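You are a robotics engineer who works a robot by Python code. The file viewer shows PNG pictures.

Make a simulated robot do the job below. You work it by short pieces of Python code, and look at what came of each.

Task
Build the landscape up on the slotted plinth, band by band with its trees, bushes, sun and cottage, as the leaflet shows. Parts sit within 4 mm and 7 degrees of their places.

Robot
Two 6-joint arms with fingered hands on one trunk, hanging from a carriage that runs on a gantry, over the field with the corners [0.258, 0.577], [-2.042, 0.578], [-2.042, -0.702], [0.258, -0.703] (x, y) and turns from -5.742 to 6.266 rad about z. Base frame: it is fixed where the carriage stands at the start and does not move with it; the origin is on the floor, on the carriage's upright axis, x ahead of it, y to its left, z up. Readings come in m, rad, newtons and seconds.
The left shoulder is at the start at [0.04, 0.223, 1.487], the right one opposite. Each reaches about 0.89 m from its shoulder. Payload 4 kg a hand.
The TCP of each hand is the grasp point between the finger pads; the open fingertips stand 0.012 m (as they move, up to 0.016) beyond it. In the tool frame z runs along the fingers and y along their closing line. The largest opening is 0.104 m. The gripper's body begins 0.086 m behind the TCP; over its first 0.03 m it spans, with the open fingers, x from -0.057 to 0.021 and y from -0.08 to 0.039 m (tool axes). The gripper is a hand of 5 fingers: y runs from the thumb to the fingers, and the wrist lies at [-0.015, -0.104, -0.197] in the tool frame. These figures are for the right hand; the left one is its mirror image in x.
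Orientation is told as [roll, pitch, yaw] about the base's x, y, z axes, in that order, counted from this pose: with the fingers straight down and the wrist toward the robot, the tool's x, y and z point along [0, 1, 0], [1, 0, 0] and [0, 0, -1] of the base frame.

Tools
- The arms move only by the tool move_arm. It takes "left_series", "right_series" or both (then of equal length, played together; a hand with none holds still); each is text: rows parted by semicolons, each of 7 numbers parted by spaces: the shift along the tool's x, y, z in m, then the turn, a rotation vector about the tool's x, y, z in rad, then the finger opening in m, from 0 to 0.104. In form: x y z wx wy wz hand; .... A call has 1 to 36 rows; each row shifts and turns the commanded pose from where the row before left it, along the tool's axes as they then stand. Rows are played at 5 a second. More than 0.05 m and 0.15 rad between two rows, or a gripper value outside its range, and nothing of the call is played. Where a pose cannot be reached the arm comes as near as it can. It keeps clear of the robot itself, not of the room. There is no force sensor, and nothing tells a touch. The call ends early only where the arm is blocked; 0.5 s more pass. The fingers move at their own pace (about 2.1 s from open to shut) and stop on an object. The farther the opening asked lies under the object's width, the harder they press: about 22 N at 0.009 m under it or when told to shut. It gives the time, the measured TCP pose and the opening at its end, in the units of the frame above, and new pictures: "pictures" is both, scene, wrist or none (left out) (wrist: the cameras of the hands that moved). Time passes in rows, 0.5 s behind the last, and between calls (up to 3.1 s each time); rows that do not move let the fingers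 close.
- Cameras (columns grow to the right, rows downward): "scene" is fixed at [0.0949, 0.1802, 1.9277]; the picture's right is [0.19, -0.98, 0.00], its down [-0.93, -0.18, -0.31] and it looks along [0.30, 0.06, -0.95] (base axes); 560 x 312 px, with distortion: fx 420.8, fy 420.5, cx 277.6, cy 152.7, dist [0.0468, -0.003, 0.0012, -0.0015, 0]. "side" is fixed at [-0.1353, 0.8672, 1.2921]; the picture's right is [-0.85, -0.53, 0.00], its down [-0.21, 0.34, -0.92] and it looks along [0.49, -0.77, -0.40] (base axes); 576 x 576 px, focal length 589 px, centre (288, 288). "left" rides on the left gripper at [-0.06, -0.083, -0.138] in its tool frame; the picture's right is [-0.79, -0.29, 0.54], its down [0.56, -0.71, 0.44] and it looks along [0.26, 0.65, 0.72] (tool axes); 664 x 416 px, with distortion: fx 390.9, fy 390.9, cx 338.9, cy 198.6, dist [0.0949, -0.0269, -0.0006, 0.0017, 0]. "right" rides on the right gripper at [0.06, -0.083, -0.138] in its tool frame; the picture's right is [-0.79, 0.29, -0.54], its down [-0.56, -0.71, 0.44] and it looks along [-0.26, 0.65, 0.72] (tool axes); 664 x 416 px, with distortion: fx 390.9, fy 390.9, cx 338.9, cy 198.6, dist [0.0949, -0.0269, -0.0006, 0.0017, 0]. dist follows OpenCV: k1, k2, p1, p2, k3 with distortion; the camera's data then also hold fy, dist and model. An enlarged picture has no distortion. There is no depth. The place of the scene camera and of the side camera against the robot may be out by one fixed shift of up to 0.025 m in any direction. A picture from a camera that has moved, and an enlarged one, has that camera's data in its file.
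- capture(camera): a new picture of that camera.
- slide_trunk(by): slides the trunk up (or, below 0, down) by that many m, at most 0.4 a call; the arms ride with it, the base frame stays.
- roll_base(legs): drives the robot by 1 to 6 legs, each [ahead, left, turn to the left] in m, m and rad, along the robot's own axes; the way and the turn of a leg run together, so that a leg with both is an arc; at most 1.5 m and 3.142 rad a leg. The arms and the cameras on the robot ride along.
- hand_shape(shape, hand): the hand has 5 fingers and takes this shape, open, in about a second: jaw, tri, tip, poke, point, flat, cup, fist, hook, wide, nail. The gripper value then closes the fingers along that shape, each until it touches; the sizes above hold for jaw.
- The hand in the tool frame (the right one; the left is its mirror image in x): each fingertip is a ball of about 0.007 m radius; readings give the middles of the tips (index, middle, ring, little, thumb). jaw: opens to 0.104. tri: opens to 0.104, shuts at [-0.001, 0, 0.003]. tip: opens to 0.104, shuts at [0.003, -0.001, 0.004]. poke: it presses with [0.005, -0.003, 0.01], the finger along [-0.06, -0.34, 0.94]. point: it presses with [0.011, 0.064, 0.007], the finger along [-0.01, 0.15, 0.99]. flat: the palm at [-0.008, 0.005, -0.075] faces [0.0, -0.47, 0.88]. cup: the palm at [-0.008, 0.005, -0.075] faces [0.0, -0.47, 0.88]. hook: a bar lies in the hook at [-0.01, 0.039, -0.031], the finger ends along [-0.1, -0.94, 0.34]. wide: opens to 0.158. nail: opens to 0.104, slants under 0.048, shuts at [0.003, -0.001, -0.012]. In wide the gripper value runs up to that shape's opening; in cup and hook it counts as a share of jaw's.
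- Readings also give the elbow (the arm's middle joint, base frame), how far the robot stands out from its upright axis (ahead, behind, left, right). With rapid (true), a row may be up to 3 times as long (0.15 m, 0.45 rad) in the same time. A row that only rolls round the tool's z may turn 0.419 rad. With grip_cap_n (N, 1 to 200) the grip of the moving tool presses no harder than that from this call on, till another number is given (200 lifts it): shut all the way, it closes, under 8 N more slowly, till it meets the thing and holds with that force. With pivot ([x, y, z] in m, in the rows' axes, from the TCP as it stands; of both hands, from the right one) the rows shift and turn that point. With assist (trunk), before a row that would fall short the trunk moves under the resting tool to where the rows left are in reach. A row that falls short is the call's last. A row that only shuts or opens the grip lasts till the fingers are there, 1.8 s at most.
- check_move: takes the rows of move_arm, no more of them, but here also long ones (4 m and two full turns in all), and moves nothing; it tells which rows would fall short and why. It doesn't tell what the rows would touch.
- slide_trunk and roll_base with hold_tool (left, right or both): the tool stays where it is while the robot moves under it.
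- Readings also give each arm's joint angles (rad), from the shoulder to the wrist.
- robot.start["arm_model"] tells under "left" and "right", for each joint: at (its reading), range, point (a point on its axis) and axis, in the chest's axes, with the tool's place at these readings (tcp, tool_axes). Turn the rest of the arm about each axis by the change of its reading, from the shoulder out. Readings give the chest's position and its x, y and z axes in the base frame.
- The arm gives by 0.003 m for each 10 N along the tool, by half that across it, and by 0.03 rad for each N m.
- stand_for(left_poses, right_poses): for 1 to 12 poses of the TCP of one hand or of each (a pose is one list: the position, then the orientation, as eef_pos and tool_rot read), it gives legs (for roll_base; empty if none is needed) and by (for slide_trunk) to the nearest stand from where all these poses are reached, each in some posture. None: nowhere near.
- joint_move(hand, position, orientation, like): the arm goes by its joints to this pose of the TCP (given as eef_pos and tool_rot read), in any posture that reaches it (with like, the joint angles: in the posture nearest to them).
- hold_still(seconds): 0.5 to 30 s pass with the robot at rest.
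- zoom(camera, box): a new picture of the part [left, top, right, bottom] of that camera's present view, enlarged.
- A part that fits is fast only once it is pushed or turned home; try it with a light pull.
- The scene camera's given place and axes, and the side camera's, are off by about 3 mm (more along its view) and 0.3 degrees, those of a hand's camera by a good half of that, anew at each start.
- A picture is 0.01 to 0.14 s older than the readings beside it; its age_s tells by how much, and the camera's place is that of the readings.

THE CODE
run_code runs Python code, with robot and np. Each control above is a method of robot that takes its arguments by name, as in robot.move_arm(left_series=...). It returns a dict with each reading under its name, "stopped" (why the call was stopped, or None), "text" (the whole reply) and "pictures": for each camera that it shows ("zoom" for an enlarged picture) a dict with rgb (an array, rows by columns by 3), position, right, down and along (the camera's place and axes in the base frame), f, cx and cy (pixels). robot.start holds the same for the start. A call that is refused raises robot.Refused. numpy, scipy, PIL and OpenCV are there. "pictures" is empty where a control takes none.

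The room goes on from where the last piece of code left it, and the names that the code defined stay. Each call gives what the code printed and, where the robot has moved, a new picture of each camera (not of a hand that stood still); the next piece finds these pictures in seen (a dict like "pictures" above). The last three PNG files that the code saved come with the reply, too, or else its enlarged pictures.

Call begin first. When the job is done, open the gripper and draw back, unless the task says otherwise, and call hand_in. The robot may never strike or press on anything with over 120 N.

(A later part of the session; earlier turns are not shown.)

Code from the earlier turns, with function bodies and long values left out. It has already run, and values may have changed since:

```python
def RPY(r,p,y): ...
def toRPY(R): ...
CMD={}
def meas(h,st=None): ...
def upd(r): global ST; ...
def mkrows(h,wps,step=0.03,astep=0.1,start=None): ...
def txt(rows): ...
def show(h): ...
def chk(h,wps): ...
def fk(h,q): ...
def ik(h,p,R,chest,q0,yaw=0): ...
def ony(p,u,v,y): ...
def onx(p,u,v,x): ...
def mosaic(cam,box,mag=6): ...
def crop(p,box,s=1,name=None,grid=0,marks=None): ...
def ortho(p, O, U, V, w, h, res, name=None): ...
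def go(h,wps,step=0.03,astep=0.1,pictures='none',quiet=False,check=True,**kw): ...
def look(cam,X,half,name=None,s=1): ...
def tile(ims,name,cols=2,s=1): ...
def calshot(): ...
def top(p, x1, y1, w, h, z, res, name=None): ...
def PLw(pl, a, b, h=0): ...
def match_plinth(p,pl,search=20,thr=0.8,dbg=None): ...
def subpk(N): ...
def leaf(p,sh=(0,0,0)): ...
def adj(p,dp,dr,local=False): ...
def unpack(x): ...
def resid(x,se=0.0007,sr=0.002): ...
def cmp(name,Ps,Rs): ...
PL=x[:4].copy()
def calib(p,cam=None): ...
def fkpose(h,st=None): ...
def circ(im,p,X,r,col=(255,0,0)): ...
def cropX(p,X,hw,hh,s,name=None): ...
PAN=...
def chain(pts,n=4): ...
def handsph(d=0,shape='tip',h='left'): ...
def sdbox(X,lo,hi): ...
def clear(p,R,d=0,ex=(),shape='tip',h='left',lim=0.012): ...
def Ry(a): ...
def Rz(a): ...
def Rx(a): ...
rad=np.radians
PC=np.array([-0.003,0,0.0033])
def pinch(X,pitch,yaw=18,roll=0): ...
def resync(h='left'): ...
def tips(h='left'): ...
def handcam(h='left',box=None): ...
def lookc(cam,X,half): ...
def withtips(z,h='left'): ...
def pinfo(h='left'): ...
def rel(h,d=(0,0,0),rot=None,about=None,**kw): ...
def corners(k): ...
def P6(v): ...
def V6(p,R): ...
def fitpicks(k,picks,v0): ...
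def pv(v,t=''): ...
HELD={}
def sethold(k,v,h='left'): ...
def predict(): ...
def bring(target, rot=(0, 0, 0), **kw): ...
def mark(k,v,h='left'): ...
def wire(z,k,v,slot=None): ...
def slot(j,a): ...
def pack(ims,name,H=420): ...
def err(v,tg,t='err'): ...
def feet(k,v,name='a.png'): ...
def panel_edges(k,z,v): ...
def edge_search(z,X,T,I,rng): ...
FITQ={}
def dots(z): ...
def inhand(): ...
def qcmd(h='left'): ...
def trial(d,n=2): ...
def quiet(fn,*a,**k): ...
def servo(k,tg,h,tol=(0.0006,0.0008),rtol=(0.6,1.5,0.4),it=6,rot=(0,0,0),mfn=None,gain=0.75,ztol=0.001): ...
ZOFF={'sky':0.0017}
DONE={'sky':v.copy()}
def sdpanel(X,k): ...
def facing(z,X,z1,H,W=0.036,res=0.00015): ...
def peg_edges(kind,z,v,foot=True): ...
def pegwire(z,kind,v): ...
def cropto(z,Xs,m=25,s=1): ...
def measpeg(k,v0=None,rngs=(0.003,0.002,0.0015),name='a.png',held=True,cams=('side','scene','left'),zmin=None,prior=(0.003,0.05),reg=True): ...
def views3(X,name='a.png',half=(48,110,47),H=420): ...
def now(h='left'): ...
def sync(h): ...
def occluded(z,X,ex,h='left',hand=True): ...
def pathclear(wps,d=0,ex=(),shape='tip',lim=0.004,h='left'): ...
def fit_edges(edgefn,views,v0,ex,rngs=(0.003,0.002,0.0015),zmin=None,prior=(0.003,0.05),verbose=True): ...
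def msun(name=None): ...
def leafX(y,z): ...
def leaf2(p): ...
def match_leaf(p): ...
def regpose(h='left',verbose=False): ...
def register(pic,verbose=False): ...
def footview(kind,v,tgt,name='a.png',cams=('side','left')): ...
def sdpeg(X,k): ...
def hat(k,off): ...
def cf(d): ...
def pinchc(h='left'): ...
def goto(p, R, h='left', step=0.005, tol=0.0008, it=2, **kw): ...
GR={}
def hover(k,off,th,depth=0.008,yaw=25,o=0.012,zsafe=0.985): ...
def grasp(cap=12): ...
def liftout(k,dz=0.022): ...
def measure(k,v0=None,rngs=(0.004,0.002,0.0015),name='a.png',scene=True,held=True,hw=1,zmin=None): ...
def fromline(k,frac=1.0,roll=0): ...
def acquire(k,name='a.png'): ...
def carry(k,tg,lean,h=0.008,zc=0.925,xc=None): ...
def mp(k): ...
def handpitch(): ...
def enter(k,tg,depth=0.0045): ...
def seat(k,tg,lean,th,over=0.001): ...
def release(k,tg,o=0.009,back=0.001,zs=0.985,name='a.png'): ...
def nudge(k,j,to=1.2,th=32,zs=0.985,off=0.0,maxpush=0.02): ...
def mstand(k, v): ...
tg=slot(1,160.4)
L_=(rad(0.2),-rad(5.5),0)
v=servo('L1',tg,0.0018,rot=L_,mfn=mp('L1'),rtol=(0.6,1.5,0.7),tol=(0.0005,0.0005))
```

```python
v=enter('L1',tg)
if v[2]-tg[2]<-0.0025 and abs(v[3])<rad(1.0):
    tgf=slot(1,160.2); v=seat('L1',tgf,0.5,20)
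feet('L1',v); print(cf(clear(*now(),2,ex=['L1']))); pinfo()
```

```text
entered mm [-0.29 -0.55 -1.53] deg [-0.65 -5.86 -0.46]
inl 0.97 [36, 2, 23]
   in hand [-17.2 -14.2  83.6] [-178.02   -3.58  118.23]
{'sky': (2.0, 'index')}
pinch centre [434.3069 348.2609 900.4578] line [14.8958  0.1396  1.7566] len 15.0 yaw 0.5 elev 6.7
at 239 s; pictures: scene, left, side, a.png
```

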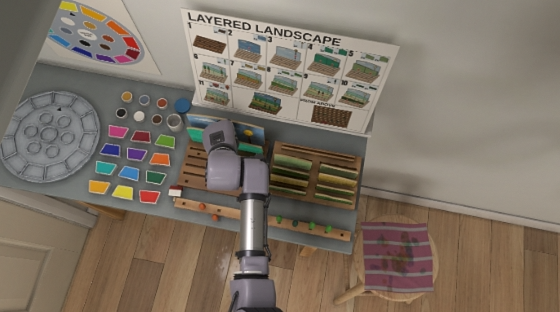

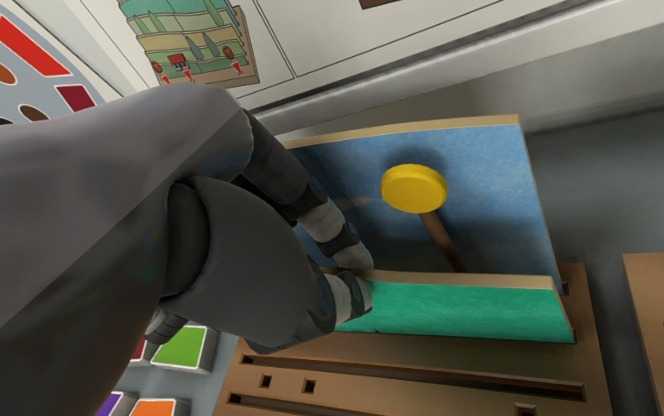

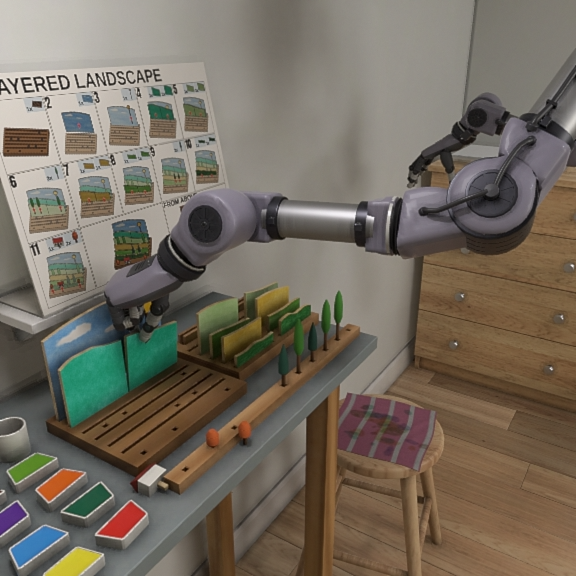

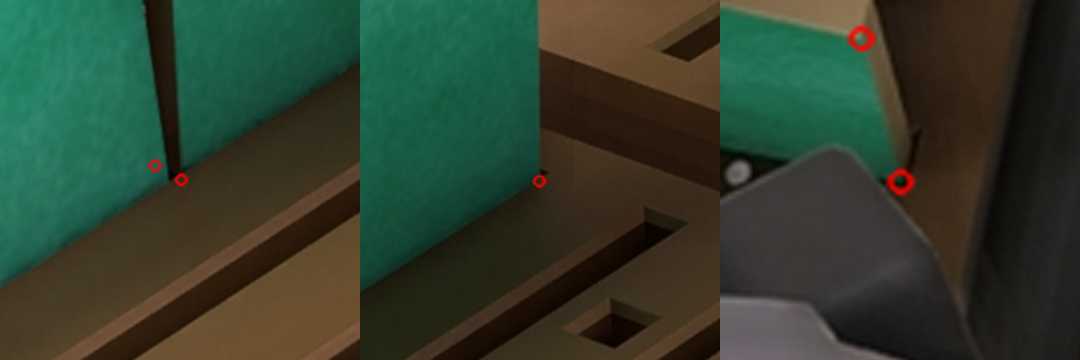

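```python
def ment(k,tg,t='now'):
    v=quiet(measure,k,name=None,zmin=PL[2]+0.001,rngs=(0.004,0.002,0.0015)); err(v,tg,t); return v
go('left',[bring(tg+[0.0003,0.0008,-0.0005],(rad(0.3),-rad(5),PL[3]+rad(0.1)),n=3)],quiet=True); v=ment('L1',tg)
go('left',rel('left',(0,0,-0.0035),step=0.0015),quiet=True); v=ment('L1',tg); inhand(); feet('L1',v)
```

```text
now mm [-0.46 -0.45 -1.55] deg [-0.64 -4.35 -0.18]
now mm [-0.17 -0.51 -2.82] deg [-2.   -4.59 -0.29]
   in hand [-19.2 -16.1  82.6] [179.53  -4.29 118.94]
at 241 s; pictures: scene, side, a.png
```

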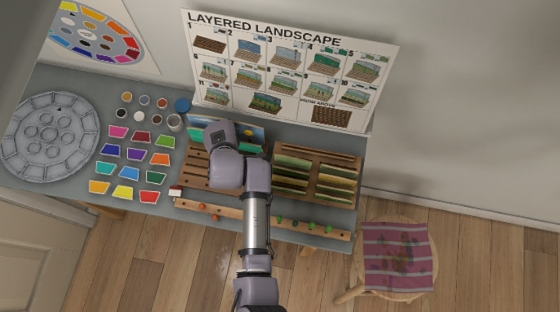

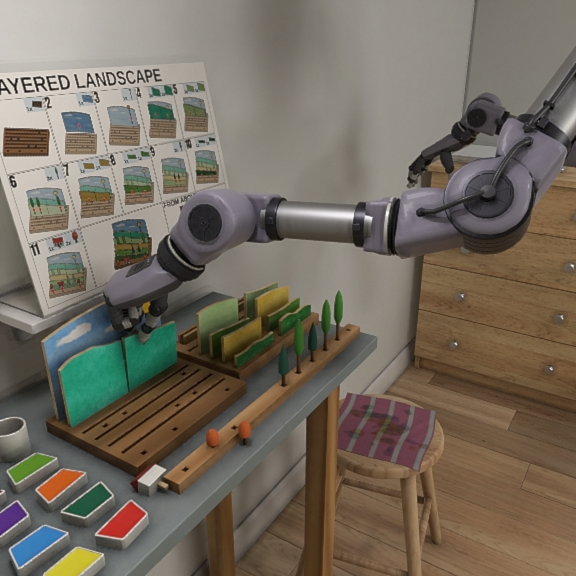

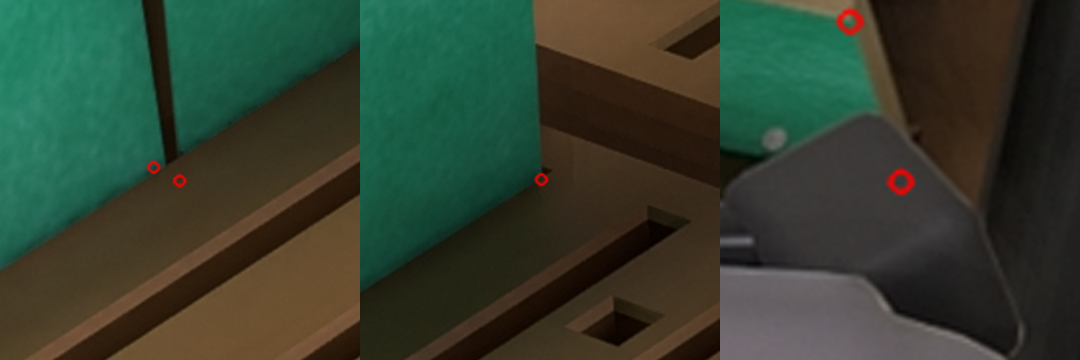

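```python
go('left',rel('left',(0,0,0.0045),step=0.002),quiet=True); v=ment('L1',tg)
tg=slot(1,159.5); L_=(rad(0.3),-rad(5),0)
v=servo('L1',tg,0.0015,rot=L_,mfn=mp('L1'),rtol=(0.4,1.5,0.5),tol=(0.0004,0.0004)); inhand(); feet('L1',v)
```

```text
now mm [-0.51  1.56 -1.33] deg [ 0.89 -4.86  0.25]
  servo mm [-0.12  0.63 -0.31] deg [-0.07 -4.66  0.15] inl 0.95
  servo mm [0.32 0.64 0.31] deg [ 0.76 -5.15  0.08] inl 0.92
  servo mm [ 0.47 -0.4   1.5 ] deg [ 0.31 -5.22  0.06] inl 0.93
  servo mm [ 0.16 -0.16  1.35] deg [ 0.39 -5.01  0.1 ] inl 0.97
   in hand [-16.4 -14.2  85.4] [-177.46   -3.86  118.56]
at 245 s; pictures: scene, left, side, a.png
```

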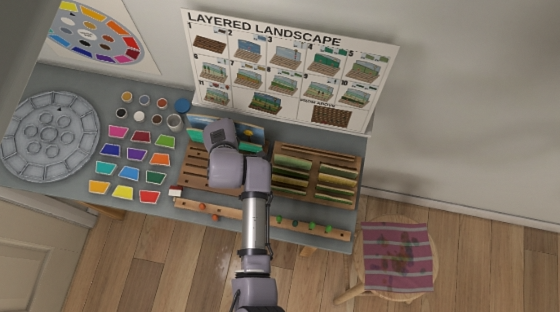

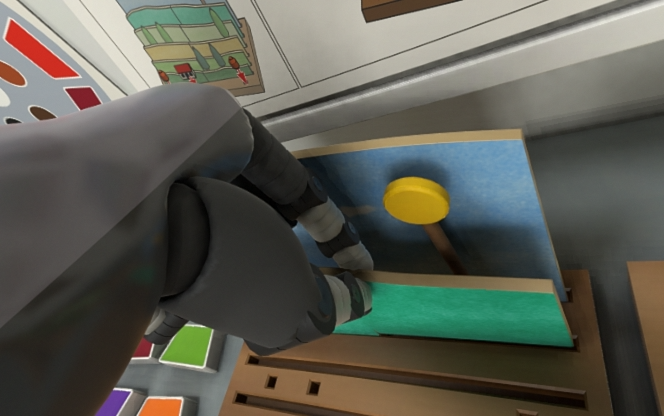

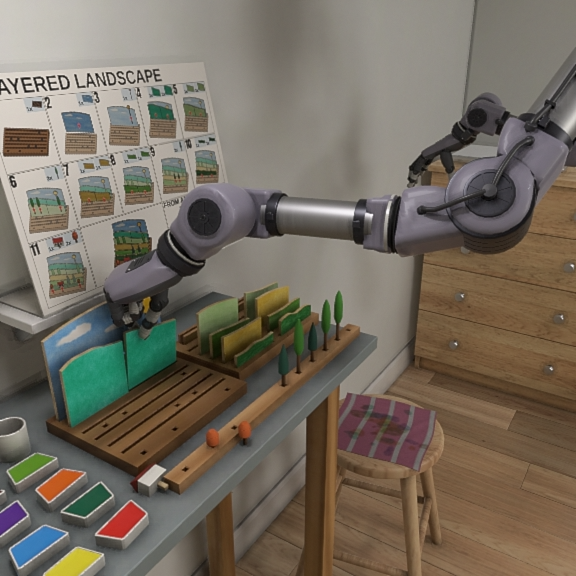

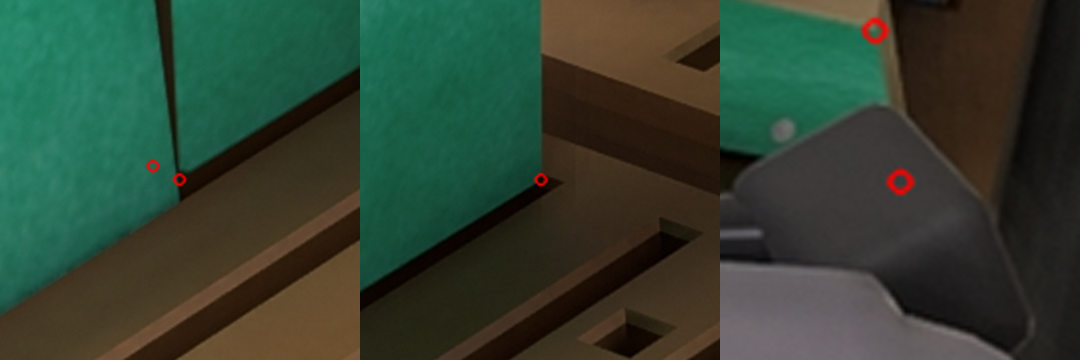

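```python
def enter(k,tg,depth=0.0045,yb=0.0):
    v=HELD['v']; e=v[:3]-tg
    go('left',rel('left',(-0.5*e[0],yb,-(e[2]+depth+0.0005)),step=0.0015),quiet=True,check=False)
    v=quiet(measure,k,name=None,zmin=PL[2]+0.001,rngs=(0.004,0.002,0.0015)); err(v,tg,'entered'); print('inl %.2f'%FITQ['inl'],FITQ['n']); inhand()
    return v
v=enter('L1',tg,yb=0.0004)
if v[2]-tg[2]<-0.0025 and abs(v[3])<rad(1.0):
    tgf=slot(1,160); v=seat('L1',tgf,0.5,20)
feet('L1',v); print(cf(clear(*now(),2,ex=['L1']))); pinfo()
```

```text
entered mm [-0.1  -0.45 -2.95] deg [ 0.46 -5.13 -0.03]
inl 0.95 [35, 2, 22]
   in hand [-16.8 -14.9  83.7] [-177.41   -3.78  118.72]
extra pitch 16.0 clear {'sky': (4.0, 'middle')}
seated mm [ -0.27   0.92 -11.29] deg [-0.21  0.47  0.23]
inl 0.93 [27, 20, 22]
left t=249.2 pos [0.4387 0.3508 0.8933] rpy [-0.218 -0.28   0.53 ] open 0.0012 | meas-cmd mm [-0.8  0.5  0.9] mrad [-2.3 -0.4  2.5]
{'sky': (2.0, 'index')}
pinch centre [442.7982 348.8006 891.5498] line [13.4912  1.2433  3.9978] len 14.1 yaw 5.3 elev 16.4
at 249 s; pictures: scene, left, side, a.png
```

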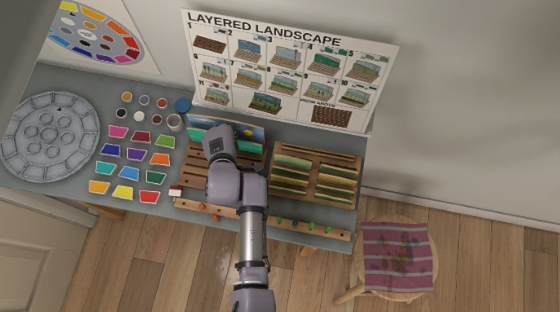

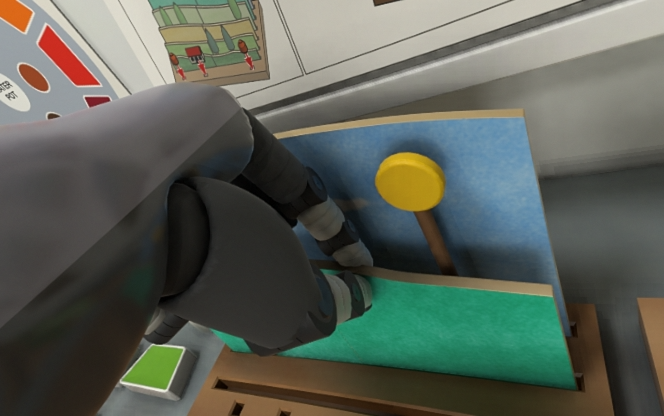

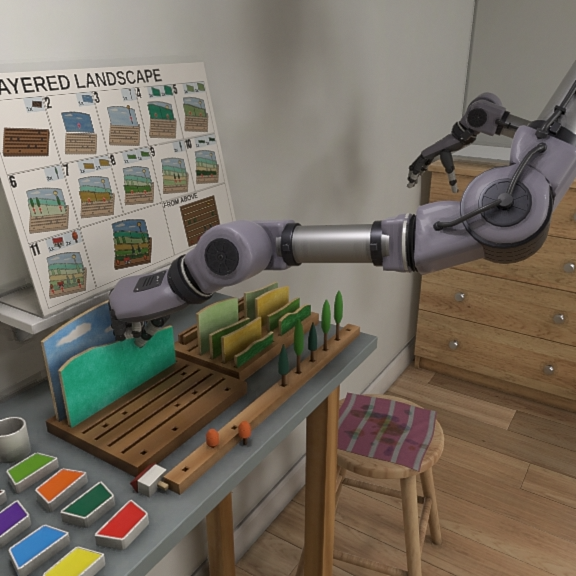

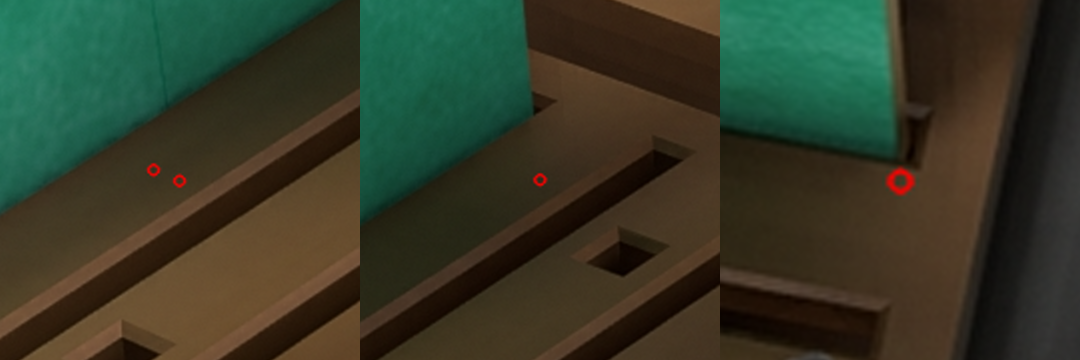

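```python
def release(k,tg,o=0.013,back=0.0012,zs=0.985,name='a.png',others=()):
    v=HELD['v']; go('left',[dict(o=0.007,n=1)],quiet=True,check=False); go('left',[rel('left',(-back,0,0.0005),o=o,n=1),dict(n=1)],quiet=True,check=False); pinfo()
    PAN[k]=(tg[0],tg[1],PAN[k][2]); ZOFF[k]=0.002
    p=CMD['left']['p'].copy(); wps=[dict(p=p+[0,0,0.019],step=0.004),dict(p=p+[-0.010,0,0.036],step=0.008),dict(p=[p[0]-0.04,p[1],zs],step=0.02),dict(p=[0.37,0.20,zs],step=0.035,R=pinch([0,0,0],10,28)[1])]
    pathclear(wps,3,ex=[k]); go('left',wps,quiet=True)
    for kk in list(others)+[k]:
        v0=DONE[kk] if kk!=k else np.r_[v[:2],tg[2]-0.011,0,0,PL[3]]
        w=quiet(measure,kk,v0=v0,held=False,zmin=PL[2]+0.001,name=name,rngs=(0.006,0.003,0.0015)); DONE[kk]=w.copy(); report(kk)
        PAN[kk]=(w[0]+np.sin(w[4])*0.7*hat(kk,0),w[1],PAN[kk][2])
    return w
PLACE={'sky':(0,110),'R1':(1,60),'L1':(1,160),'L2':(2,60),'R2':(2,160),'R3':(3,60),'L4':(3,160),'L3':(4,60),'R4':(4,160),'R5':(5,60),'L5':(5,160)}
def report(k):
    w=DONE[k]; err(w,slot(*PLACE[k]),k+' free (inl %.2f %s)'%(FITQ['inl'],FITQ['n']))
v=release('L1',tgf,others=['sky','R1'])
```

```text
pinch centre [440.6591 347.5437 890.0193] line [25.8799  6.7036  7.8709] len 27.9 yaw 14.5 elev 16.4
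path clearance {'sky': (2.8, 'index')}
sky free (inl 0.98 [27, 35]) mm [ -0.29   0.44 -11.19] deg [-0.12  1.1  -0.08]
R1 free (inl 0.77 [28, 38]) mm [  0.08   0.7  -10.81] deg [ 0.01 -0.38  0.19]
L1 free (inl 0.87 [24, 21]) mm [  0.72   0.74 -10.84] deg [ 0.16 -0.76 -0.23]
at 255 s; pictures: scene, left, side, a.png
```

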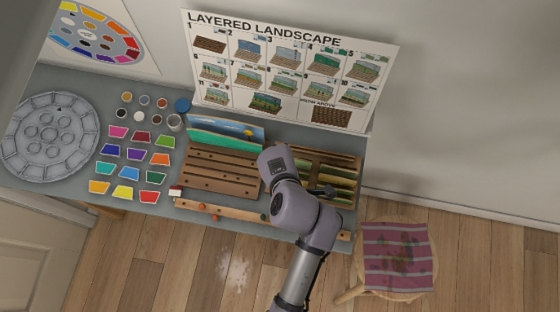

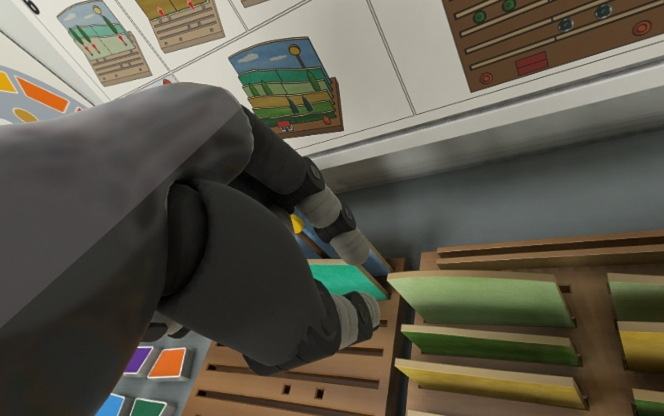

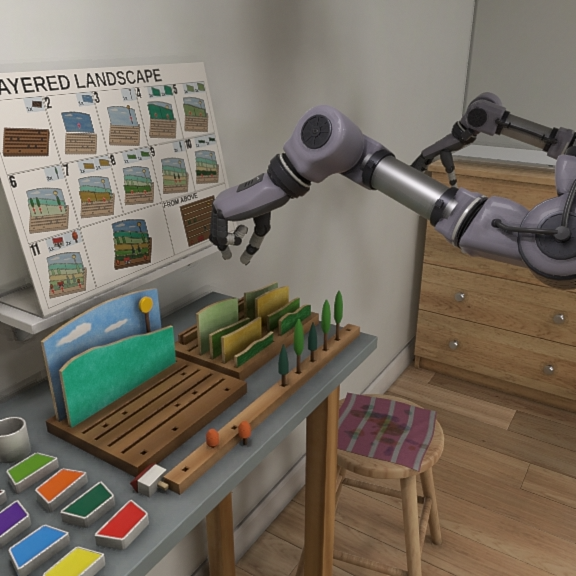

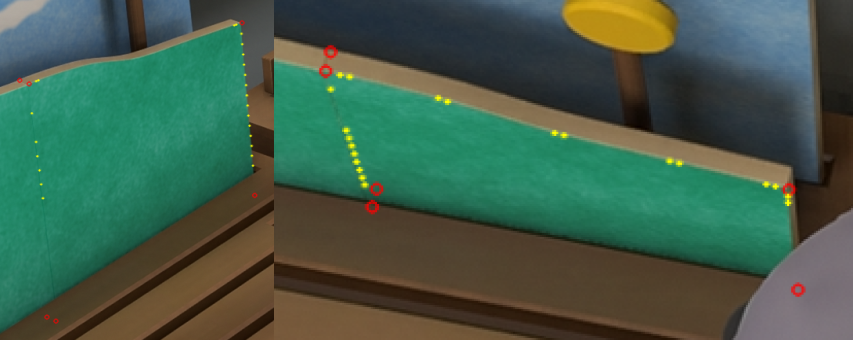

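```python
def minclear(p,R,d,ex):
    c=clear(p,R,d,ex=ex,lim=0.02); return min([a for a,_ in c.values()]+[20])
def fetch(k,off=0.002,th=10,depth=0.008,o=0.012,zl=0.915,dx=0.0):
    hover(k,off,th,depth=depth,yaw=28,o=o); GR['p']=GR['p']+[dx,0,0]; grasp()
    go('left',[rel('left',(-dx,0,0.009),step=0.003)],quiet=True)
    go('left',[rel('left',(0,0,0.013),Ry(-rad(max(0,8-th))),step=0.003)],quiet=True)
    go('left',[rel('left',(0,0,zl-0.832),step=0.012)],quiet=True); pinfo()
    v=acquire(k,name='b.png')
    if FITQ['inl']<0.75 or sum(FITQ['n'])<60: raise RuntimeError('poor fit')
    return v
def plan(k,tg):
    for lean in np.arange(1.0,6.6,0.5):
        w=bring(tg+[0,0,-0.004],(0,-rad(lean),PL[3]))
        if minclear(w['p'],w['R'],-2,[k])>=2.5: break
    w=bring(tg+[0,0,-0.0113],(0,0,PL[3])); z=w['R'][:,2]; th0=np.degrees(np.arctan2(z[0],-z[2])); A=w['p']+w['R']@PC
    for dth in range(0,22):
        Q=Ry(-rad(dth)); c=minclear(A+Q@(w['p']-A),Q@w['R'],2.5,[k])
        if c>=1.0: break
    print('entry lean %.1f, hand pitch %.1f -> %.1f (clear %.1f)'%(lean,th0,th0+dth,c)); return lean,th0+dth
def approach(k,second,zc=0.915):
    j,a=PLACE[k]; tg=slot(j,159.5 if second else 63); lean,th=plan(k,tg)
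    v=carry(k,tg+[-0.008,-0.002 if second else 0,0],lean,zc=zc,xc=tg[0]-0.014)
    if FITQ['inl']<0.75: v=acquire(k)
    L_=(rad(0.3 if second else 0),-rad(lean),0)
    v=servo(k,tg+[-0.005,-0.0015 if second else 0,0],0.006,rot=L_,mfn=mp(k),rtol=(0.7,1.5,1.0),tol=(0.002,0.0012))
    lean,th=plan(k,tg); L_=(L_[0],-rad(lean),0)
    v=servo(k,tg+[0,-0.0006 if second else 0,0],0.005,rot=L_,mfn=mp(k),rtol=(0.5,1.2,0.6),tol=(0.0009,0.0007 if second else 0.0015))
    v=servo(k,tg,0.0016,rot=L_,mfn=mp(k),rtol=(0.6,1.5,0.6),tol=(0.00045,0.00045 if second else 0.0015),it=8); inhand(); print(cf(clear(*now(),-2,ex=[k],lim=0.006)))
    GR.update(tg=tg,th=th,second=second); feet(k,v); return v
def finish(k,others=()):
    j,a=PLACE[k]; tg=GR['tg']; second=GR['second']
    v=enter(k,tg,yb=0.0004 if second else 0)
    if not(v[2]-tg[2]<-0.0025 and abs(v[3])<rad(1.1)): feet(k,v); print('NOT ENTERED'); return v
    tgf=slot(j,160 if second else 59.2); v=seat(k,tgf,0.0,GR['th'])
    if v[2]-tg[2]>-0.009 or FITQ['inl']<0.7: feet(k,v); print('NOT SEATED'); return v
    return release(k,tgf,others=others)
v=fetch('L2'); v=approach('L2',False)
```

```text
grasp clearance {}
path clearance {}
at err mm [ 0.8  0.3 -0.4]
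pinch centre [422.9167 191.2392 906.4932] line [25.8654  6.2889  2.3387] len 26.7 yaw 13.7 elev 5.0
at err mm [-0.6 -1.   0.5]
pinch centre [421.5988 189.9713 887.3672] line [25.8603  6.3034  2.3567] len 26.7 yaw 13.7 elev 5.1
pinch centre [419.5847 190.6915 887.6057] line [14.7484  0.1614  0.0869] len 14.7 yaw 0.6 elev 0.3
pinch centre [420.6037 191.2883 993.5587] line [14.7484  0.1706  0.0718] len 14.7 yaw 0.7 elev 0.3
edges [66, 0, 44] inliers 85% med 0.06 mm
L2 foot mm [423.16 191.35 914.19] rot deg (x,y,z) [ 0.54 -1.16 -2.27]
   in hand [  3.  -12.2  81.7] [-179.83   -8.87  120.42]
entry lean 1.5, hand pitch 8.8 -> 23.8 (clear 1.1)
path clearance {}
pinch centre [408.0926 423.1335 909.0094] line [15.1762  0.8679  1.1619] len 15.2 yaw 3.3 elev 4.4
pred foot mm [409.36 423.   829.99] rot deg (x,y,z) [ 0.06 -1.55 -0.07]
edges [62, 5, 26] inliers 99% med 0.06 mm
L2 foot mm [410.59 423.   832.44] rot deg (x,y,z) [-3.5  -5.39  4.03]
err mm [ 0.6  -0.02  9.64] deg [-3.5  -5.39  3.89]
   in hand [  2.1 -10.8  79.5] [177.36  -4.99 116.33]
  servo mm [ 0.26 -1.72  6.18] deg [2.22 0.57 3.18] inl 0.98
  servo mm [-1.36  1.63  5.13] deg [ 0.6  -0.92  0.26] inl 0.98
  servo mm [-0.08  0.07  5.09] deg [ 0.61 -0.97 -0.61] inl 0.95
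entry lean 2.5, hand pitch 7.9 -> 27.9 (clear 1.0)
  servo mm [ 0.49 -0.18  6.33] deg [ 0.31 -2.15 -0.57] inl 0.83
  servo mm [ 0.18 -0.22  4.99] deg [ 0.19 -2.45 -0.1 ] inl 0.89
  servo mm [ 1.04 -0.4   1.83] deg [ 0.2  -2.24 -0.06] inl 0.91
  servo mm [-0.54 -0.21  2.46] deg [ 0.28 -2.12 -0.03] inl 0.93
  servo mm [0.07 0.01 1.84] deg [ 0.22 -2.41 -0.1 ] inl 0.89
   in hand [  2.1 -12.1  80.7] [-179.48   -7.66  115.07]
{'R1': (3.5, 'index')}
at 277 s; pictures: scene, left, side, b.png, a.png
```

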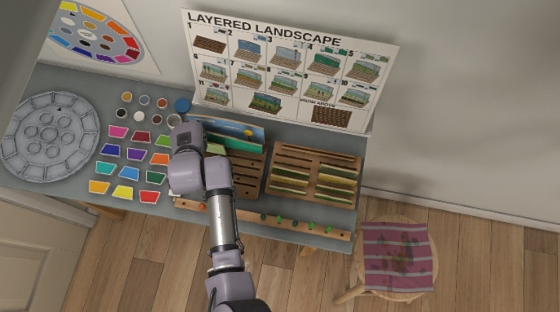

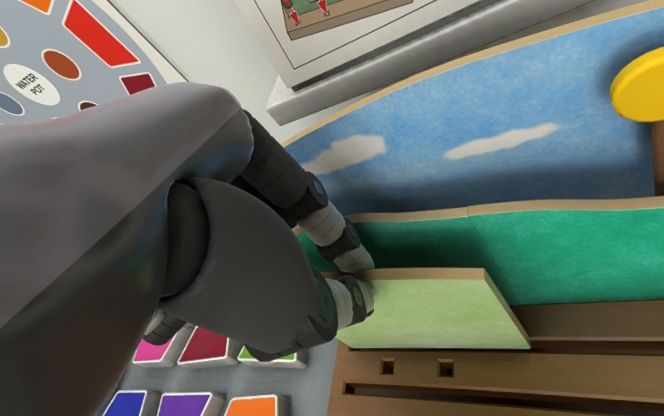

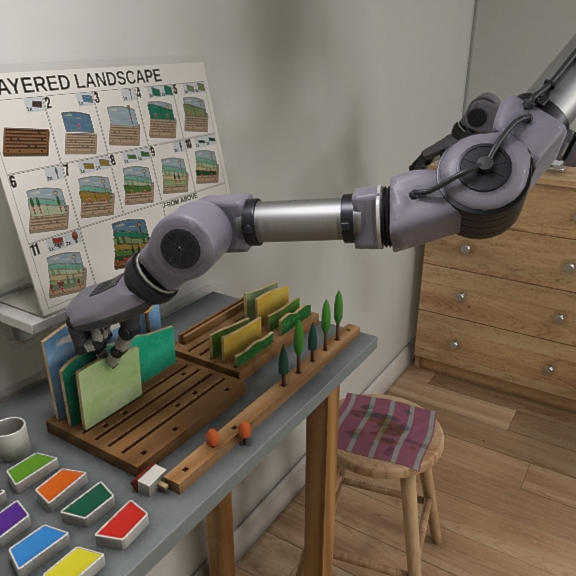

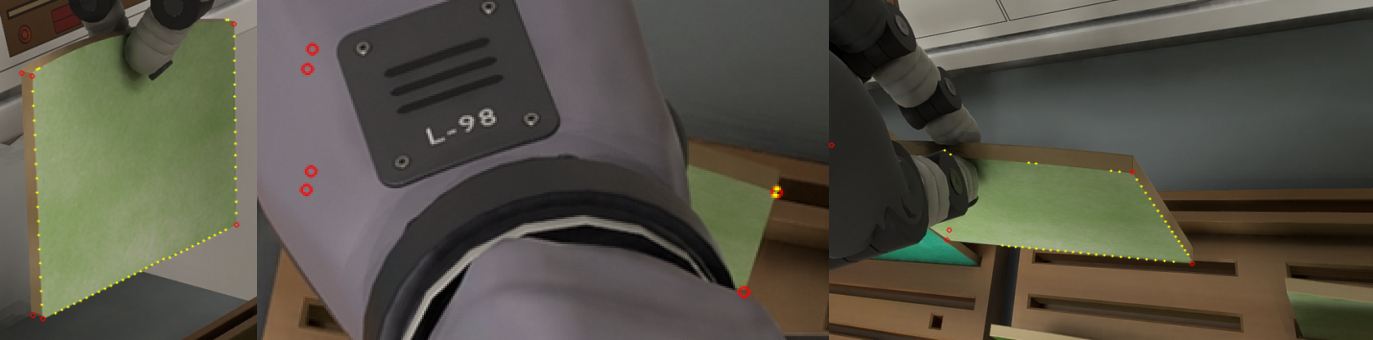

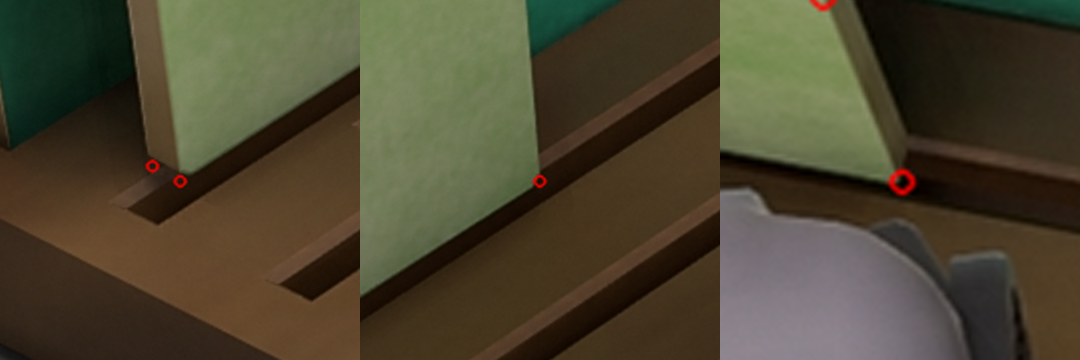

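```python
GR['th']=min(GR['th'],20); v=finish('L2',others=['R1','L1'])
```

```text
entered mm [-0.16  0.46 -1.64] deg [ 0.34 -2.12 -0.09]
inl 0.97 [36, 4, 20]
   in hand [  1.  -11.4  78.4] [-179.42   -7.85  115.04]
NOT ENTERED
at 279 s; pictures: scene, left, side, a.png
```

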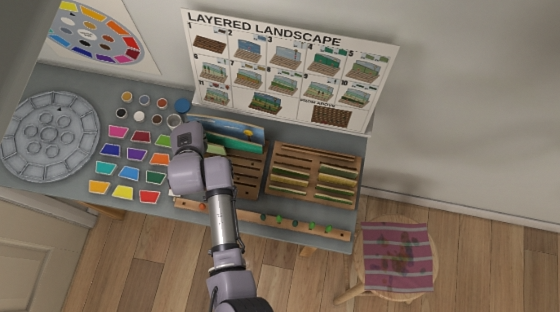

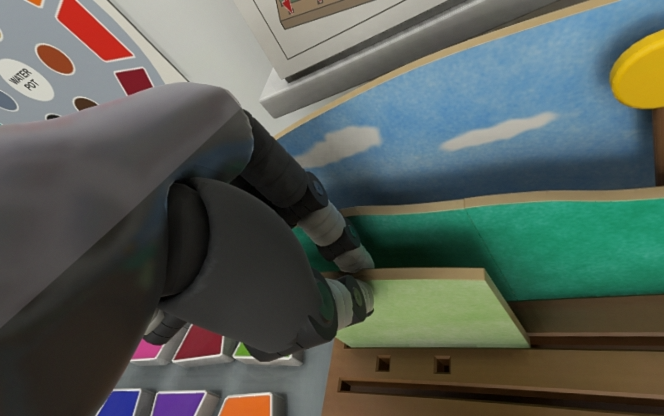

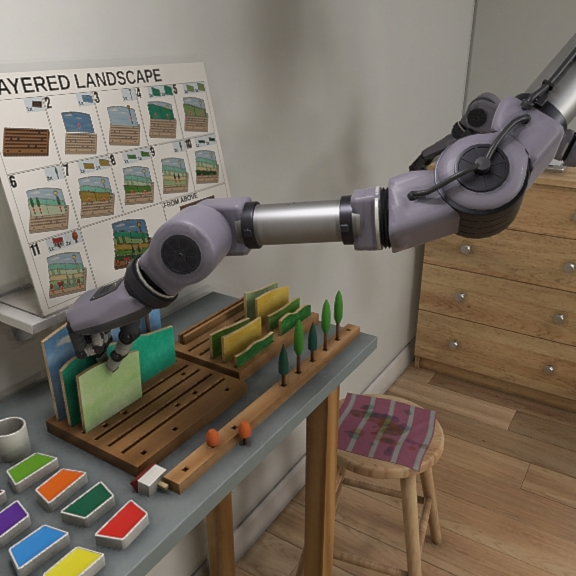

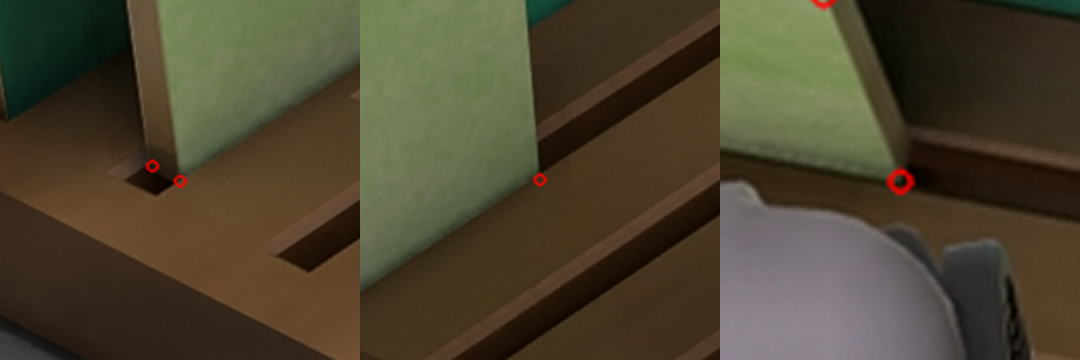

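```python
show('left'); go('left',rel('left',(0,0,-0.003),step=0.0015)); v=ment('L2',GR['tg']); inhand(); feet('L2',v)
```

```text
left t=278.5 pos [0.4153 0.4261 0.9003] rpy [-0.08  -0.156  0.444] open 0.0003 | meas-cmd mm [1.2 0.6 1.6] mrad [1.5 2.  0.3]
left t=279.2 pos [0.4148 0.4258 0.897 ] rpy [-0.08  -0.156  0.444] open 0.0003 | meas-cmd mm [0.7 0.3 1.3] mrad [1.5 2.  0.3]
now mm [-0.23  0.89 -5.28] deg [ 0.44 -2.21 -0.16]
   in hand [  1.6 -11.5  78.8] [-179.32   -7.82  115.13]
at 279 s; pictures: scene, left, side, a.png
```

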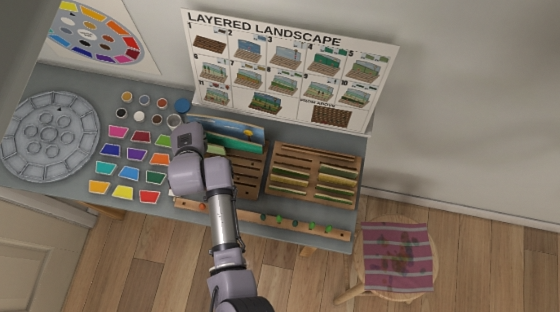

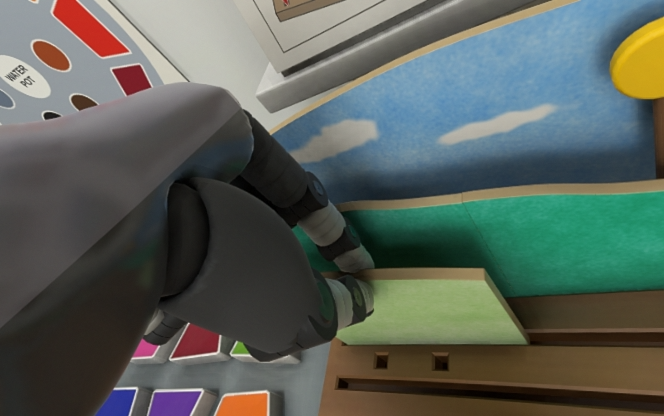

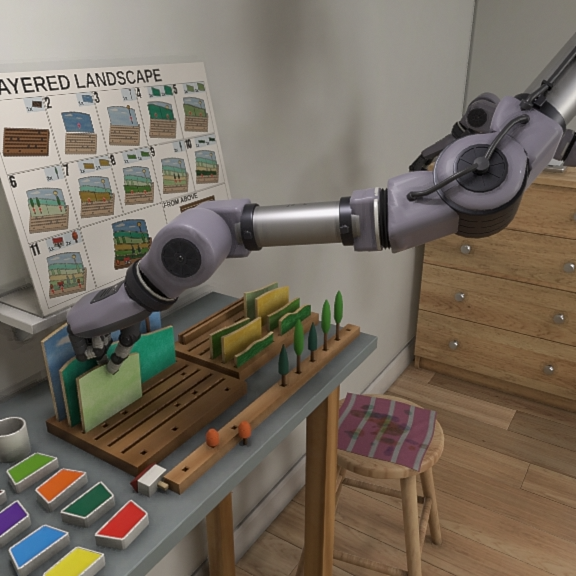

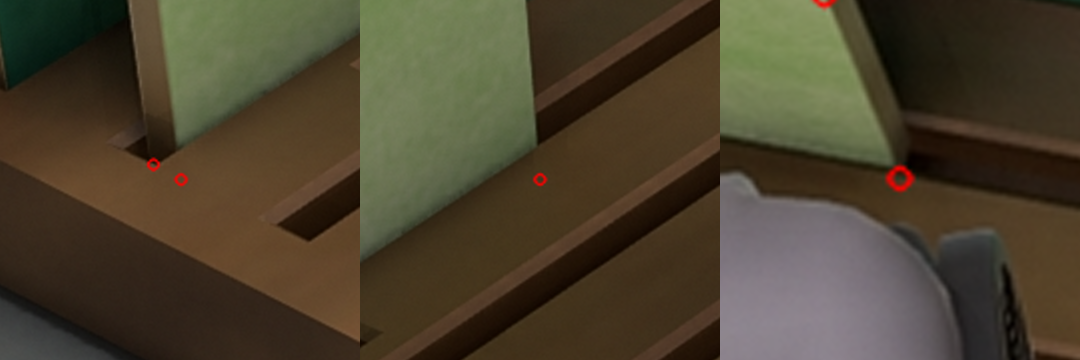

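```python
def finish(k,others=(),entered=False):
    j,a=PLACE[k]; tg=GR['tg']; second=GR['second']; v=HELD['v']
    if not entered: v=enter(k,tg,depth=0.006,yb=0.0004 if second else 0)
    if not(v[2]-tg[2]<-0.0028 and abs(v[3])<rad(1.2)): feet(k,v); print('NOT ENTERED'); return None
    tgf=slot(j,160 if second else 59.2); v=seat(k,tgf,0.0,min(GR['th'],20))
    if v[2]-tg[2]>-0.009 or FITQ['inl']<0.7: feet(k,v); print('NOT SEATED'); return None
    return release(k,tgf,others=others)
v=finish('L2',others=['R1','L1'],entered=True)
for th in(0,5,10):
    for off in(0.002,0.015): print(th,off,cf(clear(*pinch([PAN['R2'][0],PAN['R2'][1]+off,PL[2]+hat('R2',off)-0.0075],th,28),2,ex=['R2'],lim=0.006)))
```

```text
extra pitch 12.1 clear {'R1': (2.2, 'index')}
seated mm [  0.34  -0.33 -10.44] deg [-0.08 -0.03 -0.22]
inl 1.00 [30, 18, 20]
left t=281.9 pos [0.4183 0.431  0.8919] rpy [-0.167 -0.311  0.462] open 0.0007 | meas-cmd mm [1.5 2.  3.6] mrad [ 1.3 -2.4 -3.6]
pinch centre [417.8466 426.9938 886.1248] line [24.692   4.5924  7.9362] len 26.3 yaw 10.5 elev 17.5
path clearance {'R1': (-0.5, 'index')}
R1 free (inl 1.00 [23, 23]) mm [ -0.05   0.3  -10.75] deg [-0.18  1.51 -0.02]
L1 free (inl 1.00 [22, 31]) mm [  0.57   0.88 -10.96] deg [-0.07 -0.58 -0.37]
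L2 free (inl 0.94 [32, 38]) mm [  0.12   0.55 -10.18] deg [-0.05 -0.23 -0.11]
0 0.002 {'R3': (-1.6, 'thumb')}
0 0.015 {'R3': (-1.5, 'thumb')}
5 0.002 {'R3': (-2.8, 'thumb')}
5 0.015 {'R3': (-2.7, 'thumb')}
10 0.002 {'R3': (-4.2, 'thumb')}
10 0.015 {'R3': (-3.8, 'thumb')}
at 288 s; pictures: scene, left, side, a.png
```

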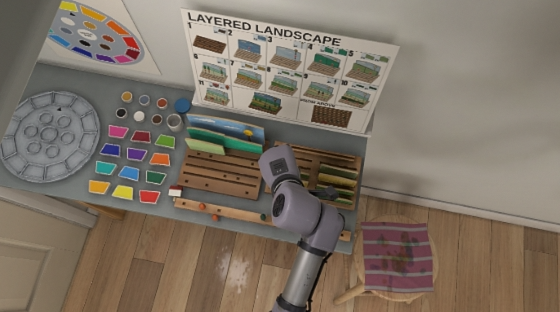

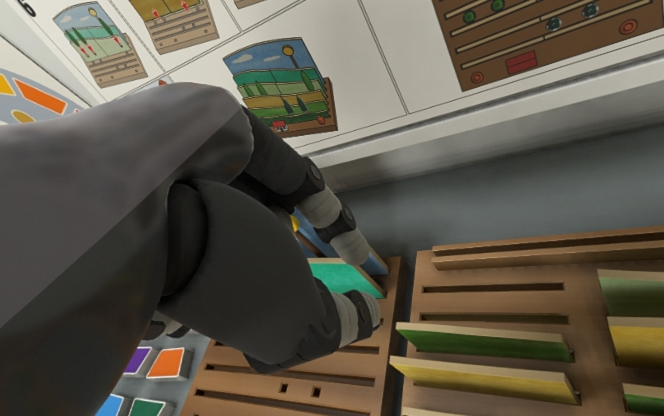

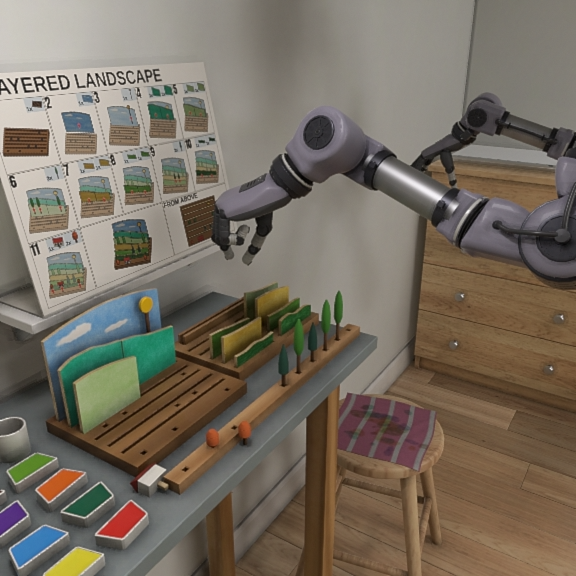

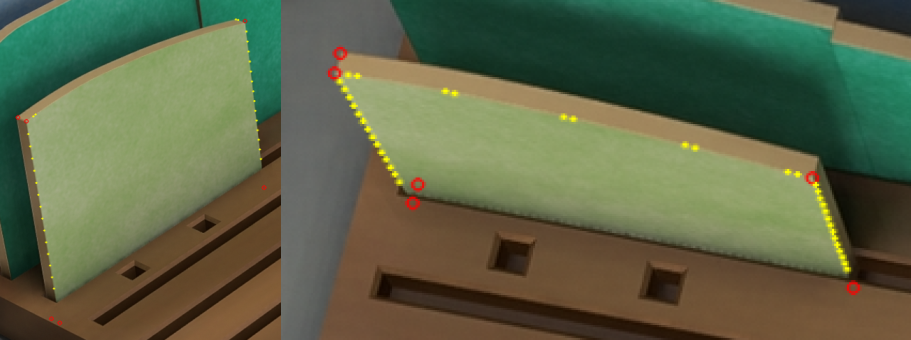

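```python
v=fetch('R2',off=0.004,th=-6,depth=0.0075,o=0.010,dx=0.0008,zl=0.90); v=approach('R2',True,zc=0.90)
```

```text
grasp clearance {'R3': (-0.7, 'thumb')}
path clearance {}
at err mm [ 0.5  0.1 -0.3]
pinch centre [421.9571  69.8122 886.4525] line [23.8577  6.0839 -3.1471] len 24.8 yaw 14.3 elev -7.3
at err mm [-0.4 -0.2  0.4]
pinch centre [421.9049  69.4621 867.6095] line [23.8518  6.1092 -3.1434] len 24.8 yaw 14.4 elev -7.3
pinch centre [421.287   70.2488 867.6853] line [14.1155 -1.1584 -3.8537] len 14.7 yaw -4.7 elev -15.2
pinch centre [420.6568  71.0231 957.8698] line [13.3028 -1.4255 -0.5765] len 13.4 yaw -6.1 elev -2.5
edges [64, 0, 42] inliers 95% med 0.05 mm
R2 foot mm [426.67  66.68 899.6 ] rot deg (x,y,z) [-1.25 -5.74 -2.45]
   in hand [-5.5 -4.6 61.3] [178.38  -2.15 120.39]
entry lean 3.5, hand pitch 2.2 -> 23.2 (clear 1.2)
path clearance {}
pinch centre [406.0691 325.2906 887.8425] line [14.5617  0.6204  1.277 ] len 14.6 yaw 2.4 elev 5.0
pred foot mm [410.69 323.19 830.49] rot deg (x,y,z) [-0.   -3.58  0.22]
edges [61, 1, 28] inliers 76% med 0.05 mm
R2 foot mm [410.53 323.64 829.72] rot deg (x,y,z) [-3.11 -5.37  3.97]
err mm [ 0.3  -0.87  6.92] deg [-3.11 -5.37  3.83]
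   in hand [-5.  -4.6 62.1] [175.65  -0.45 116.61]
  servo mm [-0.85 -1.38  7.94] deg [ 2.25 -1.43  2.04] inl 0.90
  servo mm [-0.6  -0.14  6.14] deg [ 1.27 -3.2   0.16] inl 0.87
  servo mm [ 0.72 -1.55  6.77] deg [ 0.27 -3.17 -0.1 ] inl 0.92
  servo mm [-0.21  0.21  5.35] deg [ 0.23 -3.29 -0.11] inl 0.88
entry lean 3.5, hand pitch 2.8 -> 22.8 (clear 1.0)
  servo mm [-0.67  0.33  5.81] deg [ 0.3  -3.05 -0.05] inl 0.92
  servo mm [0.76 0.04 1.67] deg [ 0.29 -3.   -0.08] inl 0.93
  servo mm [ 0.68 -0.02  1.34] deg [ 0.27 -3.08 -0.12] inl 0.92
  servo mm [-0.02 -0.42  1.05] deg [ 0.38 -2.92 -0.09] inl 0.94
   in hand [-5.4 -5.3 60. ] [178.56  -3.24 115.64]
{'L1': (3.6, 'index')}
at 309 s; pictures: scene, left, side, b.png, a.png
```

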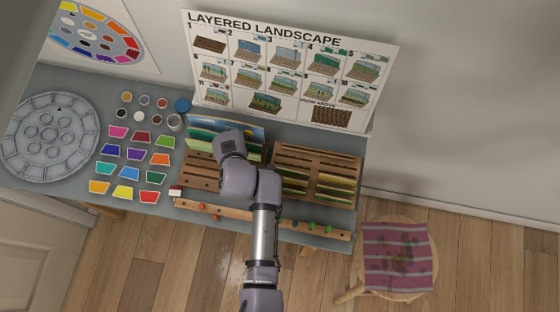

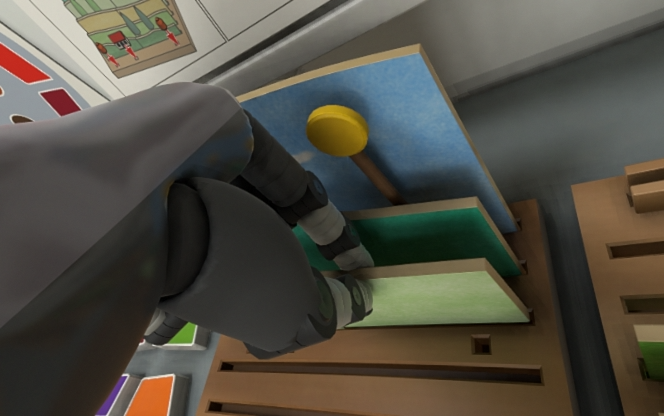

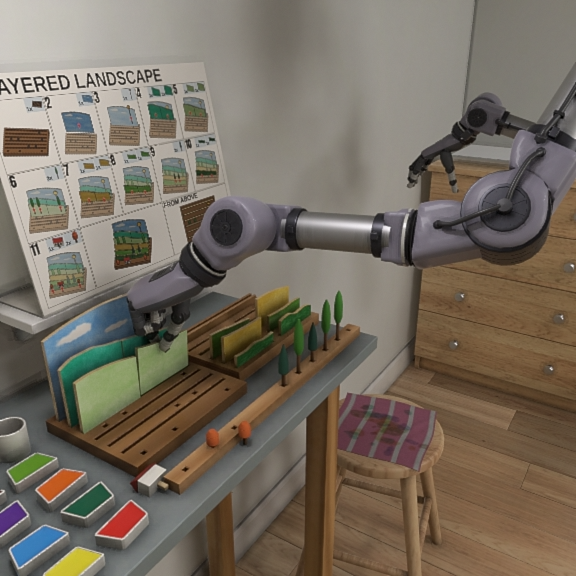

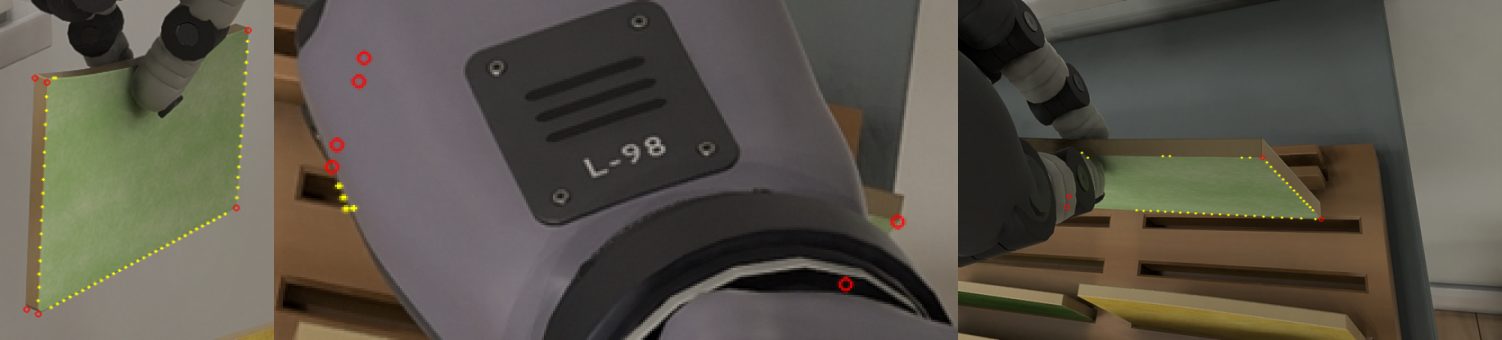

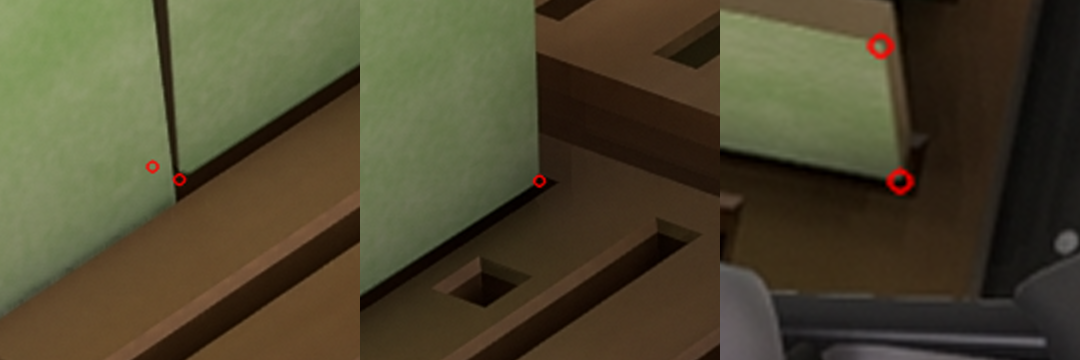

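```python
GR['th']=18; v=finish('R2',others=['L1','L2'])
```

```text
entered mm [-0.25 -0.34 -5.99] deg [ 0.49 -3.16 -0.17]
inl 0.95 [32, 5, 20]
   in hand [-6.6 -6.2 59.3] [178.64  -3.03 115.77]
extra pitch 15.1 clear {'L1': (2.4, 'index')}
seated mm [  0.01   0.82 -10.53] deg [ 0.01  0.84 -0.14]
inl 0.89 [19, 17, 19]
left t=313.5 pos [0.4179 0.3333 0.8716] rpy [-0.118 -0.289  0.471] open 0.0 | meas-cmd mm [2.  1.8 1.3] mrad [4.8 3.5 0.6]
pinch centre [419.0193 329.8111 867.9263] line [26.9925  6.7261  8.1231] len 29.0 yaw 14.0 elev 16.3
path clearance {'L1': (0.5, 'index')}
L1 free (inl 1.00 [9, 18]) mm [  1.06   1.29 -10.67] deg [ 0.16  1.27 -0.35]
L2 free (inl 0.75 [33, 36]) mm [  0.22   0.66 -10.24] deg [-0.03 -0.17  0.11]
R2 free (inl 0.79 [16, 8]) mm [ -0.9    1.61 -10.01] deg [4.02 3.93 0.1 ]
at 320 s; pictures: scene, left, side, a.png
```

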